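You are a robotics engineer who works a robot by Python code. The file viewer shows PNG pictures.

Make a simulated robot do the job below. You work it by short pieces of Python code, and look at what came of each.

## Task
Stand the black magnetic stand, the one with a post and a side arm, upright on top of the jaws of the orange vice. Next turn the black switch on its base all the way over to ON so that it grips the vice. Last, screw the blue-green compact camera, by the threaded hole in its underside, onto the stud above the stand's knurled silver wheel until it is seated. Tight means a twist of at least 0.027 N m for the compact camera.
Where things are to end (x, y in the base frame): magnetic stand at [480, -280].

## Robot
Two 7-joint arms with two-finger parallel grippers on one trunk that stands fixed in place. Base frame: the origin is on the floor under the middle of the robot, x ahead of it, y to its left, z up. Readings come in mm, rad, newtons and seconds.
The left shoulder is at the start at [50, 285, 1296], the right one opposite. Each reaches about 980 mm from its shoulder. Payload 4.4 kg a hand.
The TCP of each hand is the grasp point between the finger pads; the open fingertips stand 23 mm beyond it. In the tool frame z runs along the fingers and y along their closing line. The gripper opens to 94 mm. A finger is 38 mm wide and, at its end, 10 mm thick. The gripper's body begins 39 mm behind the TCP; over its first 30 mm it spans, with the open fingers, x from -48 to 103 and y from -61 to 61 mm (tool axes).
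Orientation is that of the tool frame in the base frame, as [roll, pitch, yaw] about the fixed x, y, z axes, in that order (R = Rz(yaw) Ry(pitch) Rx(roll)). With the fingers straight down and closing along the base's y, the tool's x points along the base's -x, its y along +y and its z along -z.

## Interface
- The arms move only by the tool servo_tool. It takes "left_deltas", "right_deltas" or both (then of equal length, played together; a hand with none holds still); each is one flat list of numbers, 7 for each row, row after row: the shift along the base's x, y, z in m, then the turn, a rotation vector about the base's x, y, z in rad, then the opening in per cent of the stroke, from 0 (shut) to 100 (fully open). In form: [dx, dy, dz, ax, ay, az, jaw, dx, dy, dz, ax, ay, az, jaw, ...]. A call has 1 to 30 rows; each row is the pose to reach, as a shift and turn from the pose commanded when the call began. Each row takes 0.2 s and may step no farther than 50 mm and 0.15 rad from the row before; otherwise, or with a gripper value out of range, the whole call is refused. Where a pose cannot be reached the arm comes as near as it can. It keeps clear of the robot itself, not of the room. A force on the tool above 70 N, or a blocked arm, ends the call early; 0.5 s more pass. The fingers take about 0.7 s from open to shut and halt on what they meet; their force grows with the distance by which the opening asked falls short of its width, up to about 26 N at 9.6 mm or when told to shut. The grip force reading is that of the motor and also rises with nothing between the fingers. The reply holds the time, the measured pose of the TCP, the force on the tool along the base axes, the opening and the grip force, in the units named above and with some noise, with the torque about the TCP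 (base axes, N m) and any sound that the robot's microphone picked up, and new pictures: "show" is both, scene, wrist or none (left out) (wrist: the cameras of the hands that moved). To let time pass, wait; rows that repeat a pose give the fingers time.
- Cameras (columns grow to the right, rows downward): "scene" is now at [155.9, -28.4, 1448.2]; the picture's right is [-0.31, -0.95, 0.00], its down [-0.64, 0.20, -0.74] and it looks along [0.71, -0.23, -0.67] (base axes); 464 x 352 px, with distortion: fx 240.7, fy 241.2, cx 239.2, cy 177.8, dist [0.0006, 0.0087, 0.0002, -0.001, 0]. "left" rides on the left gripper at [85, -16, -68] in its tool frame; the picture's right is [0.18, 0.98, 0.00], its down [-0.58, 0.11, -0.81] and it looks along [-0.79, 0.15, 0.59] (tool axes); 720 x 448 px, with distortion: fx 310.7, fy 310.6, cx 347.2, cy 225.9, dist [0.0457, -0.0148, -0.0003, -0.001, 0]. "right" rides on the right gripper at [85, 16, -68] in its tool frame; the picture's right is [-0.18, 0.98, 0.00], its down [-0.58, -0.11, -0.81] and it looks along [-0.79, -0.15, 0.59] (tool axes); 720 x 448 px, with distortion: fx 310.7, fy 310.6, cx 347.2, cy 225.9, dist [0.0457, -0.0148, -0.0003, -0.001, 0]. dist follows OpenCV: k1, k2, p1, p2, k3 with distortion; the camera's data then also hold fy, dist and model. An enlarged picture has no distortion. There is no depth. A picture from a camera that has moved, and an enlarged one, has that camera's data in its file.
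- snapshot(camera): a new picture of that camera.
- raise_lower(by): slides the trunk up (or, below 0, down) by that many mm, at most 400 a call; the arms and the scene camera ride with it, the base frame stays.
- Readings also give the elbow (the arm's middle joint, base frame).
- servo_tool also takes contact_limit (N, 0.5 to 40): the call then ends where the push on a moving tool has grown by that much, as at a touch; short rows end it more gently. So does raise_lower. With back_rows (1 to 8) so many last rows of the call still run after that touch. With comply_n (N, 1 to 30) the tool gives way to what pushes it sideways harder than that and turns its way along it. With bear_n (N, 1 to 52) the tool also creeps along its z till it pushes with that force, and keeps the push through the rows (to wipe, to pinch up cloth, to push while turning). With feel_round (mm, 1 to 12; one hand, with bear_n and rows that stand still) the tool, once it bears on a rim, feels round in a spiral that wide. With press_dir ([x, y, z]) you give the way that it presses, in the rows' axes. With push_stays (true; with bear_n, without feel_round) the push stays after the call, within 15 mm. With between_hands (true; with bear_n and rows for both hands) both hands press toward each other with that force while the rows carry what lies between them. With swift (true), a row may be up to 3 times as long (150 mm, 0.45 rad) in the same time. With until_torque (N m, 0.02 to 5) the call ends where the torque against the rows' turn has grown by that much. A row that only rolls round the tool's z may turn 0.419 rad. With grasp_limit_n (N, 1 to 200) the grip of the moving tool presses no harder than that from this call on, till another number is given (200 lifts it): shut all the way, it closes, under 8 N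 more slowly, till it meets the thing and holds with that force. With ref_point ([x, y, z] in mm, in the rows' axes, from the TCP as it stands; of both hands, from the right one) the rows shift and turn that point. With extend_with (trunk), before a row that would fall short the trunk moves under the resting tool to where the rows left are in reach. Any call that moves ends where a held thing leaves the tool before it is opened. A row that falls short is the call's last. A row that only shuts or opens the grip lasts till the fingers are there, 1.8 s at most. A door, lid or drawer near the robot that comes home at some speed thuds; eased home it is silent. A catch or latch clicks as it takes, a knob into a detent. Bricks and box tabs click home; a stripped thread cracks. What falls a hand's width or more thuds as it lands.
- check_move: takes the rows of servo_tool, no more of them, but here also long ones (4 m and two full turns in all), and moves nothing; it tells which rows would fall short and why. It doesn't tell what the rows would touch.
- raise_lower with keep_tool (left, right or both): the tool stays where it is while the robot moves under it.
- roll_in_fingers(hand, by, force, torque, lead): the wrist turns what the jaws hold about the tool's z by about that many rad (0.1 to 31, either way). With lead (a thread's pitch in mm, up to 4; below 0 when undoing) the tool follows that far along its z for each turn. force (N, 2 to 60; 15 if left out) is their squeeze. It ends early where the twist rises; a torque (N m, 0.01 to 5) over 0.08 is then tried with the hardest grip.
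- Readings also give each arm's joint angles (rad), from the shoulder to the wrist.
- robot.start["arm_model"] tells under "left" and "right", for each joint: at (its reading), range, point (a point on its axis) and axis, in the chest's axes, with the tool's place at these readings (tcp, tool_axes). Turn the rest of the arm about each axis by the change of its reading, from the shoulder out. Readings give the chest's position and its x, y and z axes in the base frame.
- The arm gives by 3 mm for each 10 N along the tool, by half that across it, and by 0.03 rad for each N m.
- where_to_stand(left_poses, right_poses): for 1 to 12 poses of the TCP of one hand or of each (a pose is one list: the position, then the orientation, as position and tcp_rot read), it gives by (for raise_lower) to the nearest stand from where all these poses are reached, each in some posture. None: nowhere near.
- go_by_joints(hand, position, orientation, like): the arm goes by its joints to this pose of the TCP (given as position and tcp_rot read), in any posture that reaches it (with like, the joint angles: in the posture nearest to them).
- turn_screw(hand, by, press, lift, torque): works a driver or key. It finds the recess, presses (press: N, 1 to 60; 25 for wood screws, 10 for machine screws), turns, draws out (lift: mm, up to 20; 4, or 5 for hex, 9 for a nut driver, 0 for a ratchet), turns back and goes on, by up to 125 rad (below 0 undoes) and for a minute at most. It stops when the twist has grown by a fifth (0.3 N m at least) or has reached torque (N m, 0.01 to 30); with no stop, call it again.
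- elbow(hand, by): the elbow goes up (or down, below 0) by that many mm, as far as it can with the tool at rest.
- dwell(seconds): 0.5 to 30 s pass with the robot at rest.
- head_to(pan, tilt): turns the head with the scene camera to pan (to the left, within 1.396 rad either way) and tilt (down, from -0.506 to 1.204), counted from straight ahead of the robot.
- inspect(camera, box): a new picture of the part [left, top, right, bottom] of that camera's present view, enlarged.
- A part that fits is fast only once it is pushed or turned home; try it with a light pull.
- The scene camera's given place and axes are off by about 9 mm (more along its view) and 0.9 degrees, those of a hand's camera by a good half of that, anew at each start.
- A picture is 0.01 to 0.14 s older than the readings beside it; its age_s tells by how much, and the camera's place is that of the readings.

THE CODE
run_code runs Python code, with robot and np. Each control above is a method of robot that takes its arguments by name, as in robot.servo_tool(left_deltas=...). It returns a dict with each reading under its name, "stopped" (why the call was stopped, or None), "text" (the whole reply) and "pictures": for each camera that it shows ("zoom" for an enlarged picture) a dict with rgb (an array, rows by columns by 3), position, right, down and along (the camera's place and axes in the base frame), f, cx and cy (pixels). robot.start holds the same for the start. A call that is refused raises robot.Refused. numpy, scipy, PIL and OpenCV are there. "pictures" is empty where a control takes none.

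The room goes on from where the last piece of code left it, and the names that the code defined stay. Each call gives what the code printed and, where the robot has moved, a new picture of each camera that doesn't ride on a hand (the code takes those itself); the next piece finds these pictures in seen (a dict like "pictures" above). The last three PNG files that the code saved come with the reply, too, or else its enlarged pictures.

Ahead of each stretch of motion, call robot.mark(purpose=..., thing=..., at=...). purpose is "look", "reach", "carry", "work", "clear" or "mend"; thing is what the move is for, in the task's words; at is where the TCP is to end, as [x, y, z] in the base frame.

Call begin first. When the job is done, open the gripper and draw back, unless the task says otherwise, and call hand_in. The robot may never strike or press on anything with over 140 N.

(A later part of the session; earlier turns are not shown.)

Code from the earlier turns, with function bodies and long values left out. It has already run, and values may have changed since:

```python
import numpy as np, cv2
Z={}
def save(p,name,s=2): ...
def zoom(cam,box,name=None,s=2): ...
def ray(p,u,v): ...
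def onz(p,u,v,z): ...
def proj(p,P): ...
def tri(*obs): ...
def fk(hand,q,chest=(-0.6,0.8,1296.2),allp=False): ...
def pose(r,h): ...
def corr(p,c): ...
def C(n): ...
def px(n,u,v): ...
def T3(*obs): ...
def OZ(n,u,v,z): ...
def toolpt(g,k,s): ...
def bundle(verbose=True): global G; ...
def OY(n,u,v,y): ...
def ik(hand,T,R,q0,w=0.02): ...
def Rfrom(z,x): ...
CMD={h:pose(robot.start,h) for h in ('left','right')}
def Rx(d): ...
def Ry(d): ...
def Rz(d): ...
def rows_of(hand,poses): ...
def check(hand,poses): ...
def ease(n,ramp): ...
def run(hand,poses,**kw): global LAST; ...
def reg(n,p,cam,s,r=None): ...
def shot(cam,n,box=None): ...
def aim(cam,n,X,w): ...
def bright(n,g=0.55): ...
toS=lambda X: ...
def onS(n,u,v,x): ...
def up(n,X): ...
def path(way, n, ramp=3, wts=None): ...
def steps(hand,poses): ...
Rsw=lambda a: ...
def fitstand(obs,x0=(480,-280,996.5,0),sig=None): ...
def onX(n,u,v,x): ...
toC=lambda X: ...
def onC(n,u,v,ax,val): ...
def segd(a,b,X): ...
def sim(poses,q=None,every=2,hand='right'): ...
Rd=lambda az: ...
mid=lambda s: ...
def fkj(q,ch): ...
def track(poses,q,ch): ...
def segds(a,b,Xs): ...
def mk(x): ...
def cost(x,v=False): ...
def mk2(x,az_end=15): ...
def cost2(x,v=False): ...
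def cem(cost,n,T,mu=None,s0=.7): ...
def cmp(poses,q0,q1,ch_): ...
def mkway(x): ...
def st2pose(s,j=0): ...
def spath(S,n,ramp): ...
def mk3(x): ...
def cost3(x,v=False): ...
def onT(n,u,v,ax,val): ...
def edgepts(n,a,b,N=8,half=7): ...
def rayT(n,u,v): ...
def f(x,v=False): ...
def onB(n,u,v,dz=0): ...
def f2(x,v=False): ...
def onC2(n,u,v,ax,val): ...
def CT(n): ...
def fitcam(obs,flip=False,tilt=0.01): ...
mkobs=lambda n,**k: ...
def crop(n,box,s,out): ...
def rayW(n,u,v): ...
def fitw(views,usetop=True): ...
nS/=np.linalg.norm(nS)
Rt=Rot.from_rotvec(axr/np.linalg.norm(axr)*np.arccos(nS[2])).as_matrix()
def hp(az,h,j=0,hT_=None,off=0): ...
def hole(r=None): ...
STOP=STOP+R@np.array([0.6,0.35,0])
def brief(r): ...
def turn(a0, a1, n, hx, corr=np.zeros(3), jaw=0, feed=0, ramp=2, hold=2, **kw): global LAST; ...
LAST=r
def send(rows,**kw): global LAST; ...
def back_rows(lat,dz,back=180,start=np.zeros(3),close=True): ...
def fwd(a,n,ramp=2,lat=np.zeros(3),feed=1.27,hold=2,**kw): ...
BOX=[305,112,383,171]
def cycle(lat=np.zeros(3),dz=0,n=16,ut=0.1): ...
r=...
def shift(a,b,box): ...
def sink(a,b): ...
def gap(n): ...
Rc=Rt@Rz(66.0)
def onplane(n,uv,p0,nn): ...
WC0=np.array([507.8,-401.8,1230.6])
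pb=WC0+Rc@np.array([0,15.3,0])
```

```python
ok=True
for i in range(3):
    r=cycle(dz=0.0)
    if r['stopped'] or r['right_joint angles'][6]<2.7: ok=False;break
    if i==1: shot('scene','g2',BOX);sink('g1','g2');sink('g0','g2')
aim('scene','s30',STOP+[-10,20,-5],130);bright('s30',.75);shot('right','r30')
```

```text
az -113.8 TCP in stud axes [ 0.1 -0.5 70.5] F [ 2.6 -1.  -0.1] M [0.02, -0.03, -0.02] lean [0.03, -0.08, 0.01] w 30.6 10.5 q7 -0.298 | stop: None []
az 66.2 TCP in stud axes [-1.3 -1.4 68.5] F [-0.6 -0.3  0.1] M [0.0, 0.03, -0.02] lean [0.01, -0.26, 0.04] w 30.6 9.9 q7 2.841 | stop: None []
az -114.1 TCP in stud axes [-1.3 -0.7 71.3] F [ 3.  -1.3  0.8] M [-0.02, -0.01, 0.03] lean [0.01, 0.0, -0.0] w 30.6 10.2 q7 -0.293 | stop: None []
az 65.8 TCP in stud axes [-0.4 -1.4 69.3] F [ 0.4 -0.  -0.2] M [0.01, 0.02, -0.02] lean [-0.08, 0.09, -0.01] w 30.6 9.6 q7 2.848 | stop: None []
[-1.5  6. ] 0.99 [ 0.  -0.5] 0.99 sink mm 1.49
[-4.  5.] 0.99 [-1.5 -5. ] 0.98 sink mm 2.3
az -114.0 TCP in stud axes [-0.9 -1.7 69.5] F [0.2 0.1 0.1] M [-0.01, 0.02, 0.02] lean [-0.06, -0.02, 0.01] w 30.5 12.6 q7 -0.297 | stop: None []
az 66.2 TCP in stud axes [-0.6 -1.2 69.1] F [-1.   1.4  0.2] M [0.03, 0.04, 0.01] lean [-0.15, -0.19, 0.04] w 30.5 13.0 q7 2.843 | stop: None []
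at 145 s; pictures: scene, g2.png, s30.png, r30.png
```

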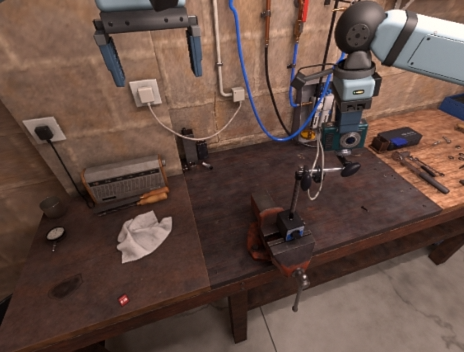

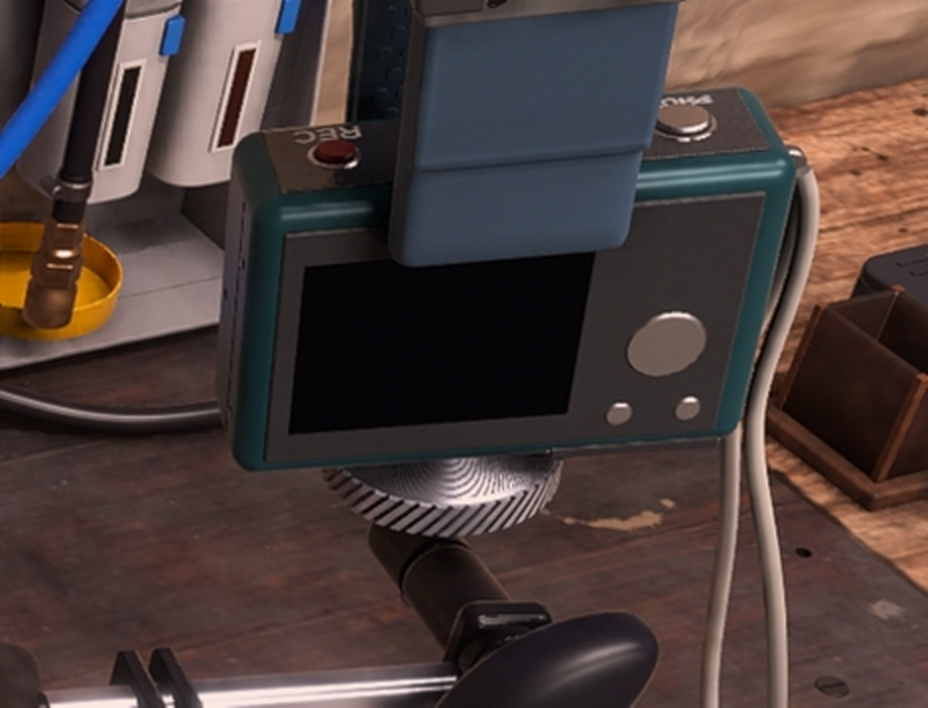

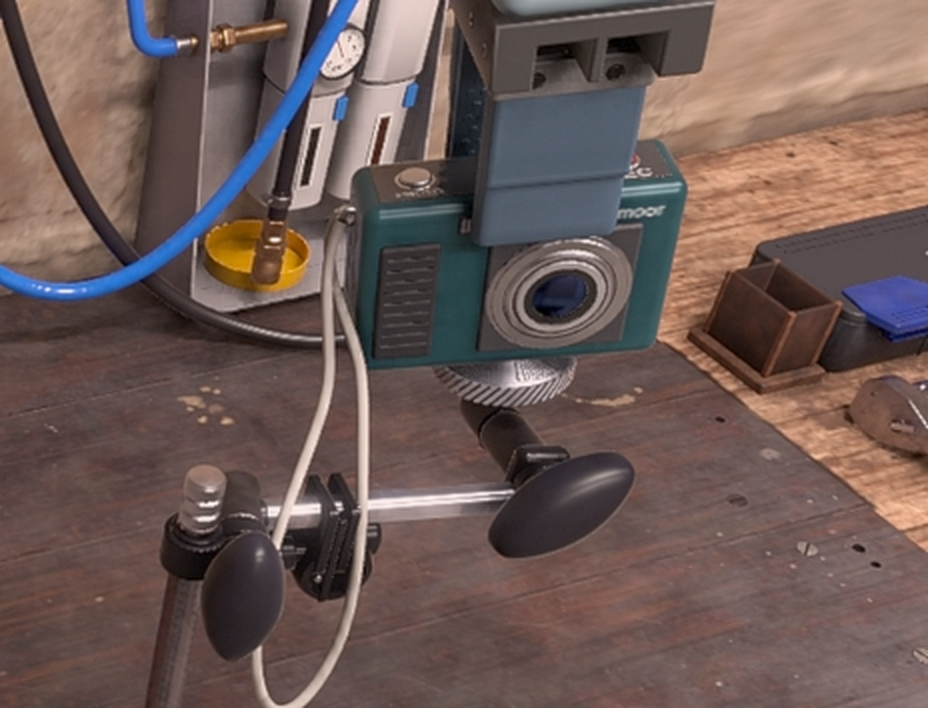

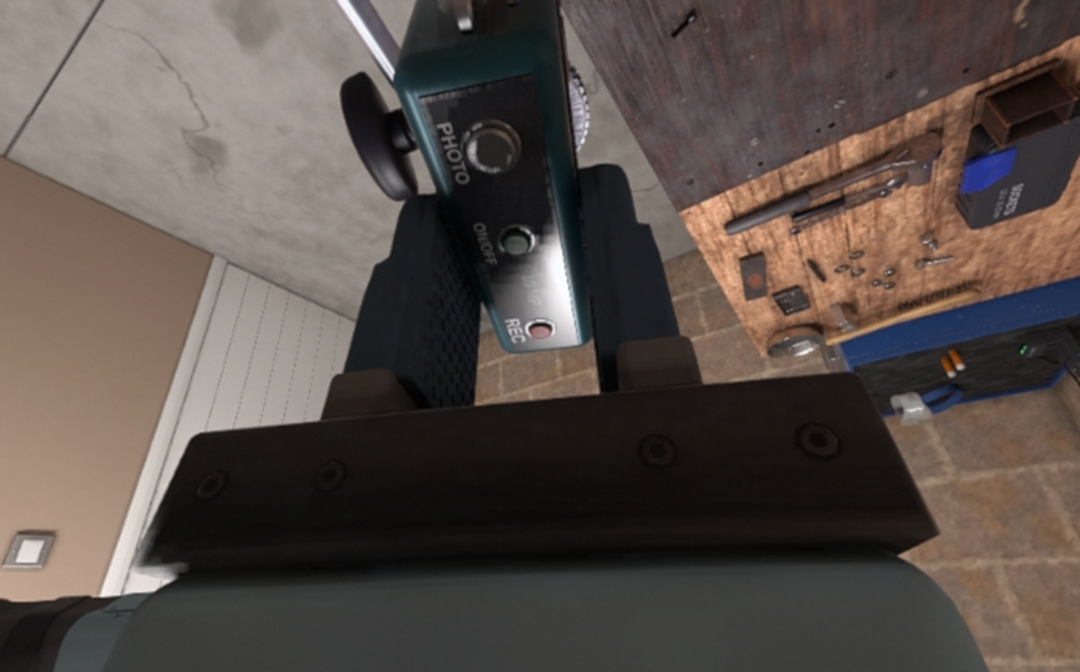

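```python
def cycle2():
    rows=back_rows(np.zeros(3),0)
    r=send(rows,grasp_limit_n=8)
    if r['stopped'] or abs(r['right_grip_width']-30.7)>1.0: print('CHECK');return r
    return fwd(180,28,ramp=1,until_torque=0.1)
for i in range(3):
    r=cycle2()
    if r['stopped'] or r['right_joint angles'][6]<2.7: break
    if i in(0,2): n_='g%d'%(3+i//2);shot('scene',n_,BOX);sink('g2',n_)
aim('scene','s31',STOP+[-10,20,-5],130);bright('s31',.75);shot('right','r31')
```

```text
az -113.8 TCP in stud axes [-1.   0.6 70.1] F [-2.7  0.5 -0.3] M [-0.0, 0.03, 0.02] lean [-0.3, -0.12, 0.03] w 30.6 7.6 q7 -0.3 | stop: None []
az 119.7 TCP in stud axes [-1.3  0.7 69.6] F [ 0.2  0.7 -0.4] M [0.01, 0.0, -0.02] lean [-0.27, 0.06, 0.0] w 31.8 0.0 q7 1.908 | stop: stopped in row 21 (right hand): the torque grew by the amount asked; the commanded pose is now the measured one []
at 156 s; pictures: scene, s31.png, r31.png
```

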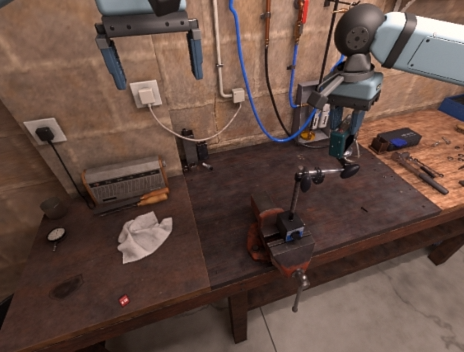

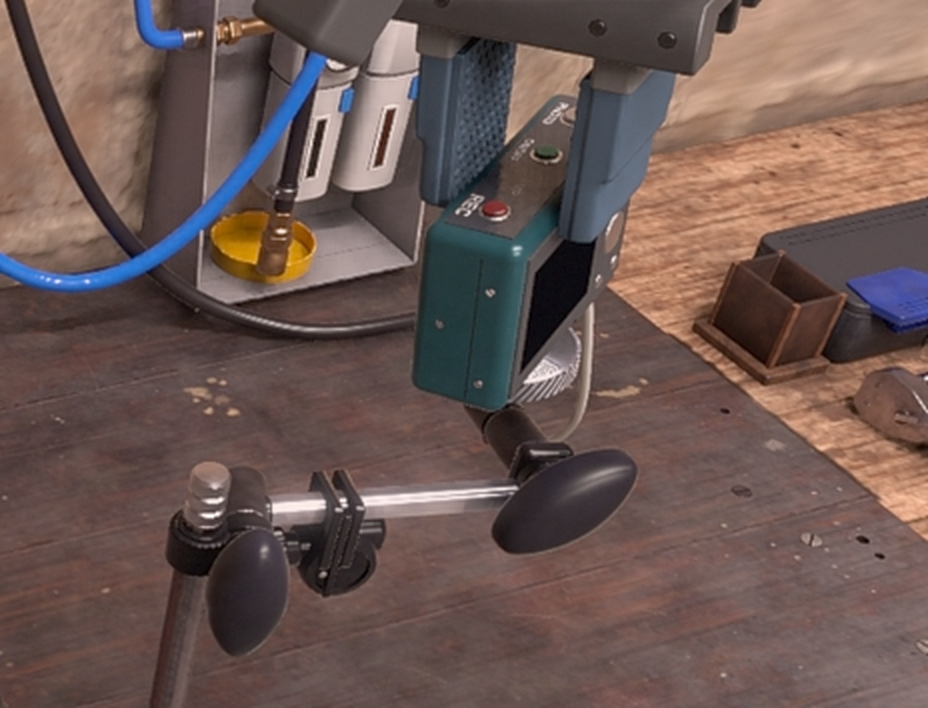

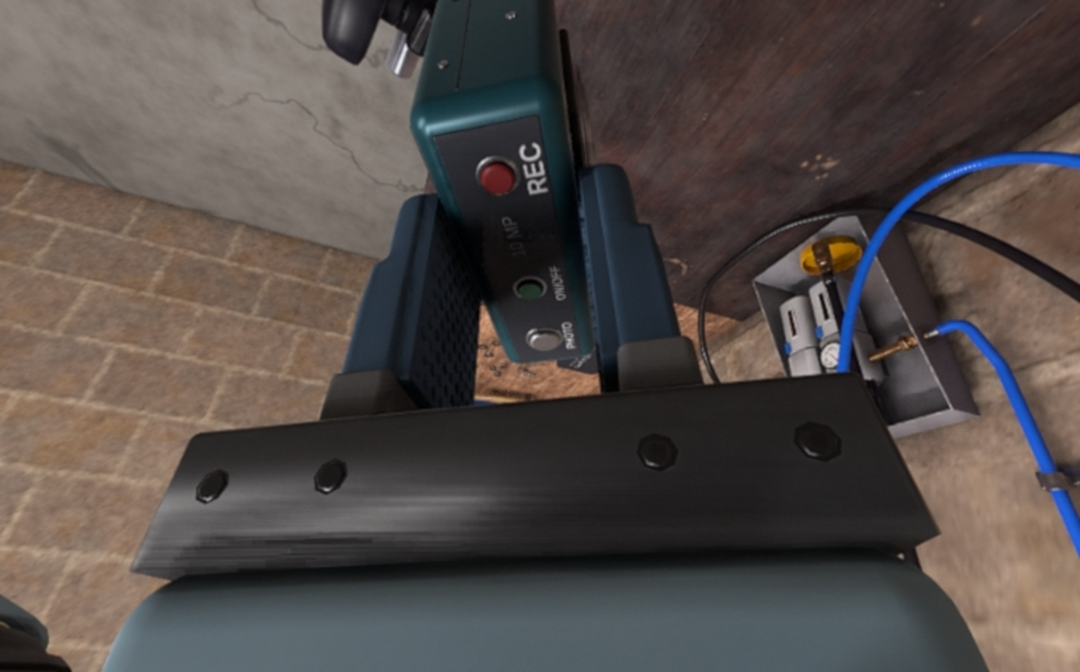

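```python
shot('scene','h0',BOX)
z3=np.zeros(3)
r=send([(z3,0,0)]*3,grasp_limit_n=14)
r=send([(z3,-0.6*k,0) for k in range(1,21)],until_torque=0.12)
print(r['right_wrist_torque'])
shot('scene','h1',BOX);bright('h1',.7);shot('right','r32')
```

```text
az 119.8 TCP in stud axes [-1.6  0.1 68.3] F [-0.  -0.4  0.2] M [-0.04, -0.03, 0.23] lean [-0.16, 0.0, 0.01] w 31.1 12.6 q7 1.906 | stop: None []
az 119.9 TCP in stud axes [-1.6  0.1 68.3] F [-0.5  0.6 -0.8] M [0.0, -0.03, 0.16] lean [-0.33, -0.01, 0.02] w 30.9 12.6 q7 1.902 | stop: stopped in row 3 (right hand): the torque grew by the amount asked; the commanded pose is now the measured one []
[0.01, -0.01, 0.16]
at 161 s; pictures: scene, h0.png, h1.png, r32.png
```

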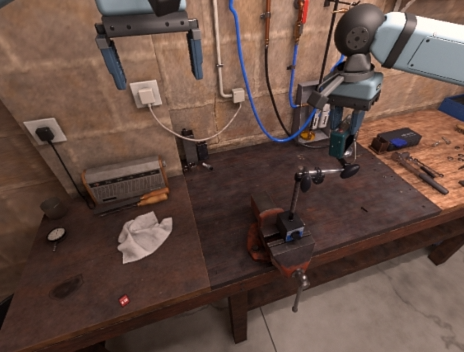

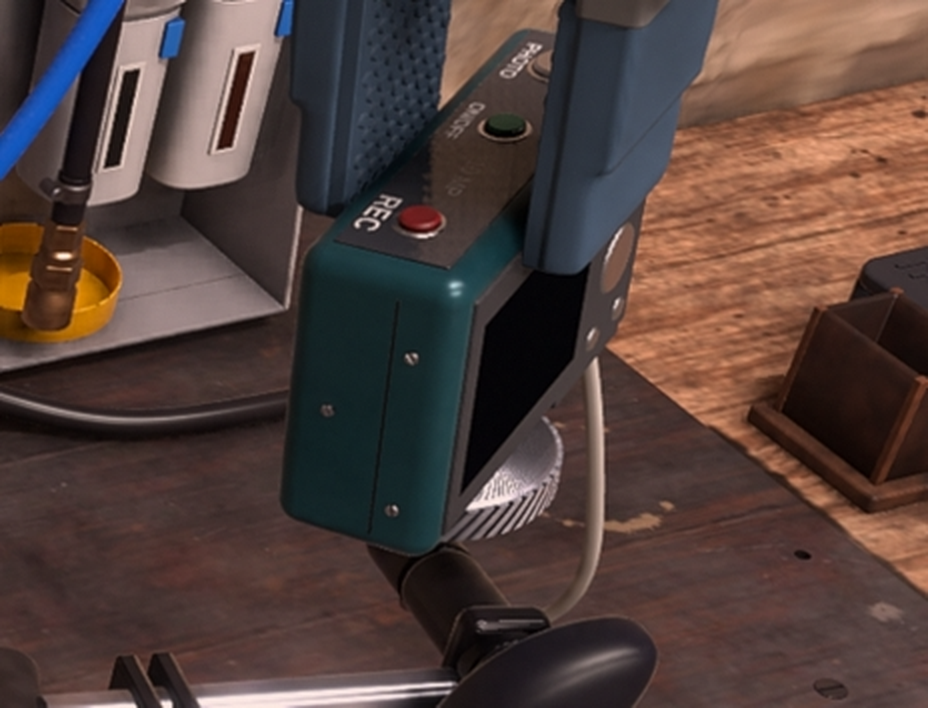

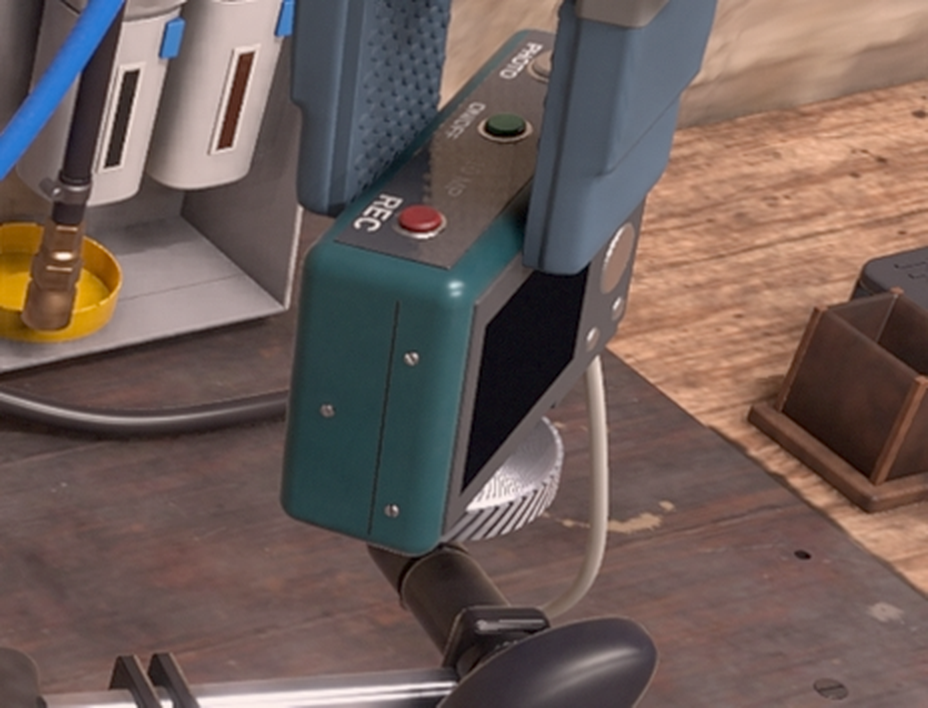

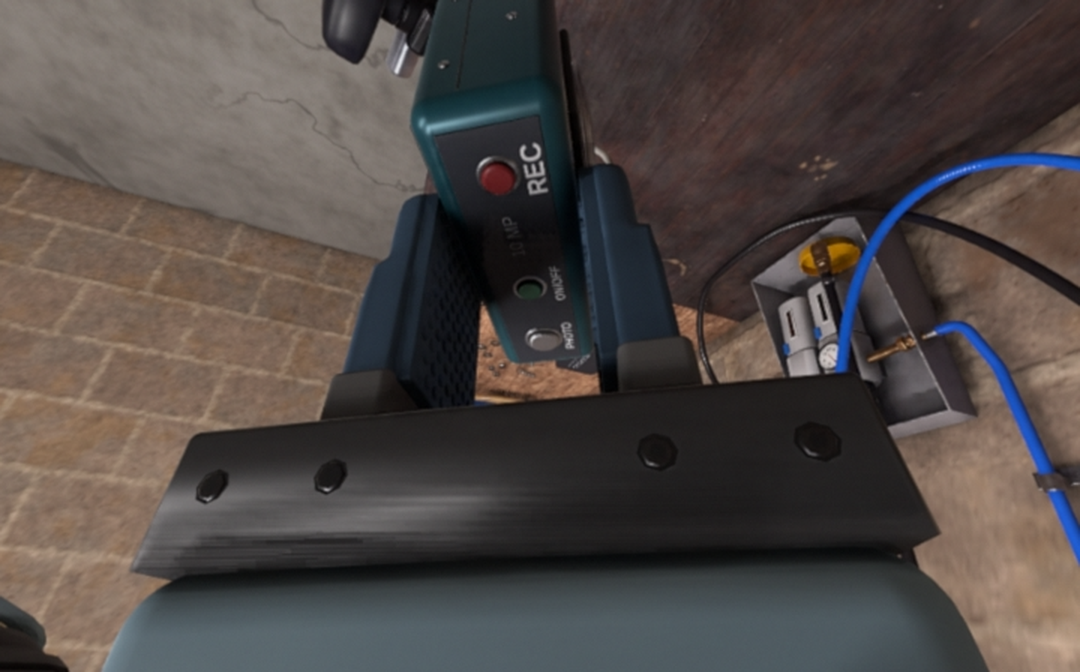

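```python
t,R=pose(LAST,'right');CMD['right']=(t,R)
Tend=t+75*nS+np.array([-50,-75,0])
poses=[(t,R,55)]+path([(t,R,55),(t+32*nS,R,70),(Tend,R,100)],8,2)
print(steps('right',poses),check('right',poses))
robot.mark(purpose='clear',thing='blue-green compact camera',at=[float(v) for v in Tend])
r=run('right',poses,grasp_limit_n=200)
shot('scene','h2',BOX);bright('h2',.7);aim('scene','s33',[460,-280,1020],80);bright('s33',.7);shot('right','r33')
print(shift('h1','h2',(290,330,440,530)),shift('h1','h2',(450,600,560,660)))
```

```text
(np.float64(26.1), 0) every row is in reach
time: 163.3
left_position: [509.5, -35.8, 1458.7]
left_tcp_rot: [-3.141, -0.002, -3.139]
left_ft_force: [-0.1, 0.0, 0.0]
left_wrist_torque: [0.02, 0.01, -0.01]
left_grip_width: 94.2
left_grip_force: 0.0
left_joint angles: [1.682, 0.155, -1.189, 1.606, 1.705, -1.962, 1.501]
left_elbow: [462.9, 330.0, 1465.7]
right_position: [462.9, -453.7, 1384.2]
right_tcp_rot: [-3.033, 0.106, 2.094]
right_ft_force: [-0.7, -0.2, -0.2]
right_wrist_torque: [0.0, -0.02, 0.02]
right_grip_width: 92.6
right_grip_force: 0.0
right_joint angles: [1.648, 1.293, -1.312, 2.04, 1.663, -1.986, 1.799]
right_elbow: [183.5, -682.3, 1427.0]
right joints allow a turn about the tool's z of: [1.222, -4.712]
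trunk travel left (down, up): [-489.0, 75.0]
chest position: [0.6, 1.1, 1411.3]
chest axes: [[1.0, -0.0001, -0.0001], [0.0001, 1.0, -0.0001], [0.0001, 0.0001, 1.0]]
head pan, tilt: [-0.311, 0.735]
err [-0.5  0.3  1.8] [-0.1 -0.1 -0.3]
(array([-3.5, 11.5]), 0.95) (array([-3.5, 10. ]), 0.97)
at 163 s; pictures: scene, h2.png, s33.png, r33.png
```

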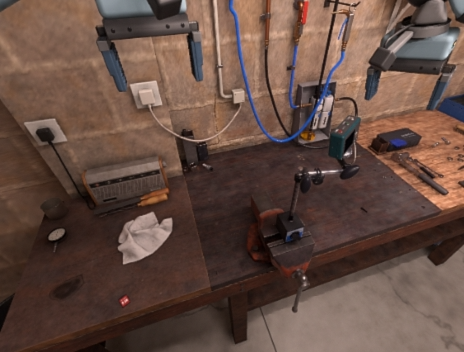

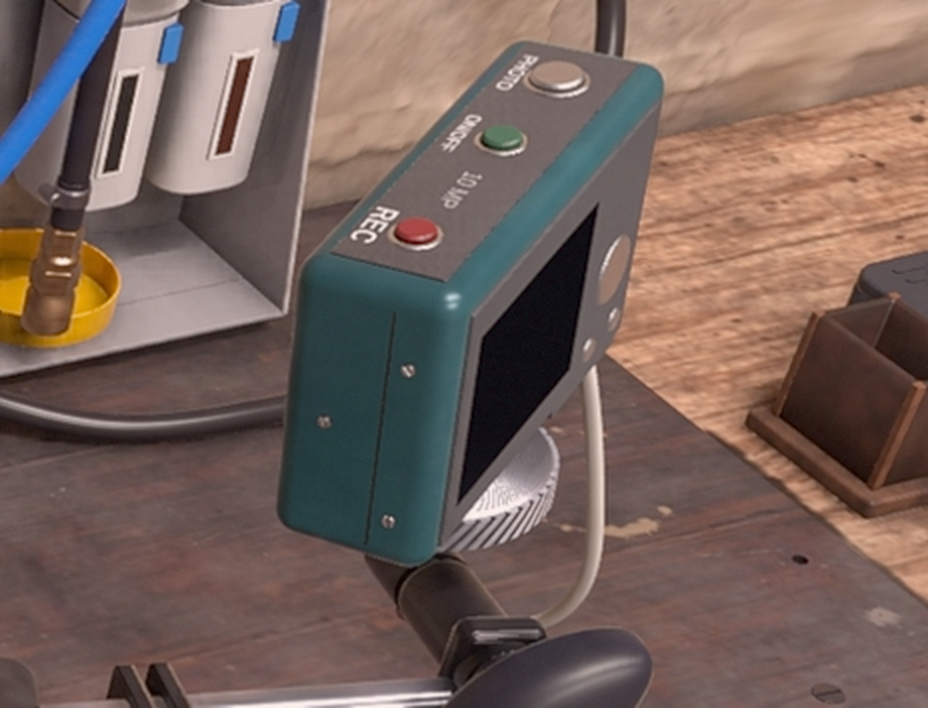

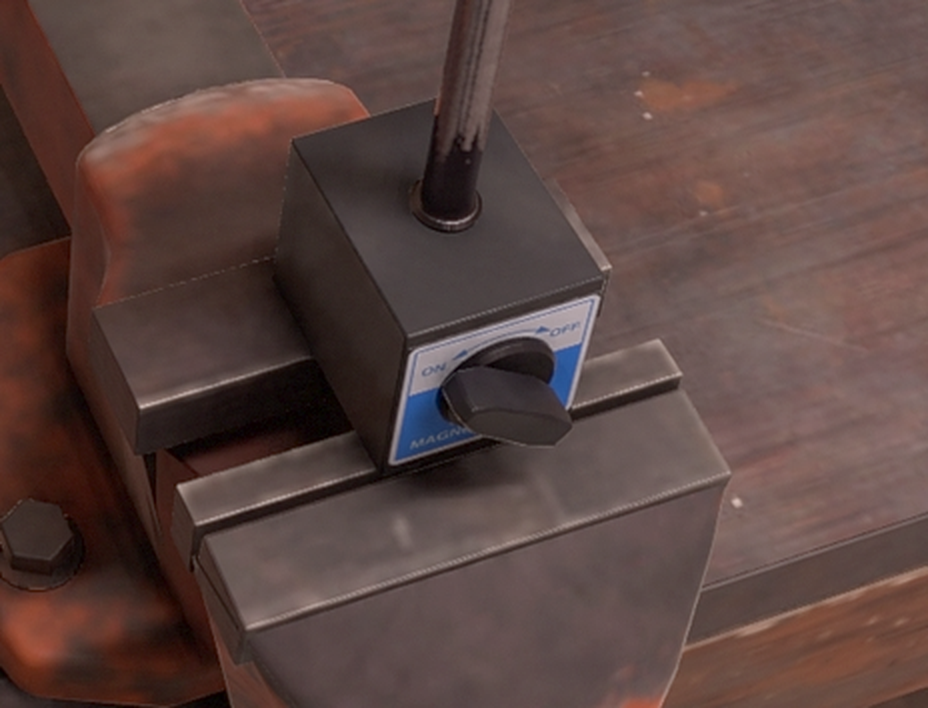

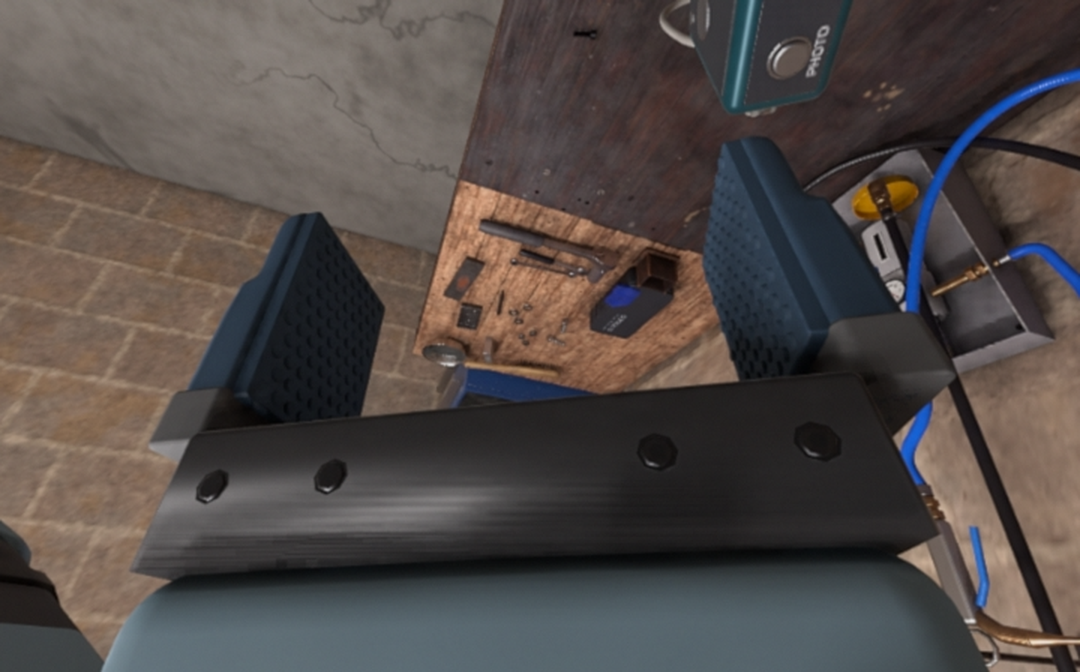

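```python
fitstand([('s33','tFL',408,338),('s33','tFR',605,277),('s33','tBL',292,140),('s33','bFL',385,476),('s33','ON',434,370),('s33','OFF',565,328)])
shot('scene','s34',[20,150,260,332])
print('card then',OZ('cam',99,215,863))
```

```text
[ 481.8 -279.8  996.9    0.7] 0.47
card then [502.9 199.4 863. ]
at 163 s; pictures: s34.png
```

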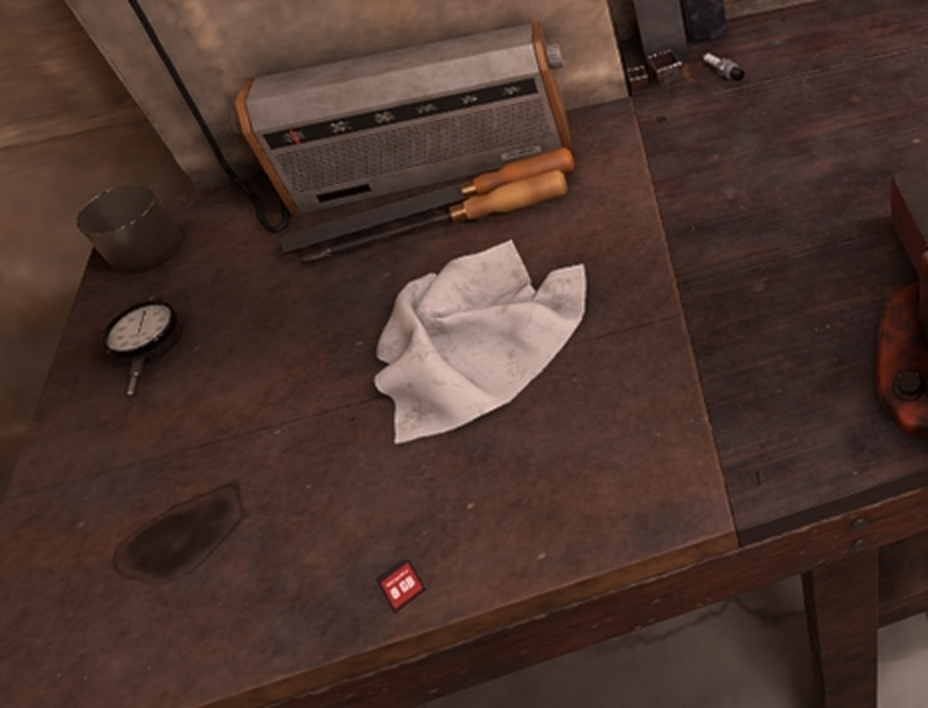

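Request:
hand_in()

```text
Handed in.
```

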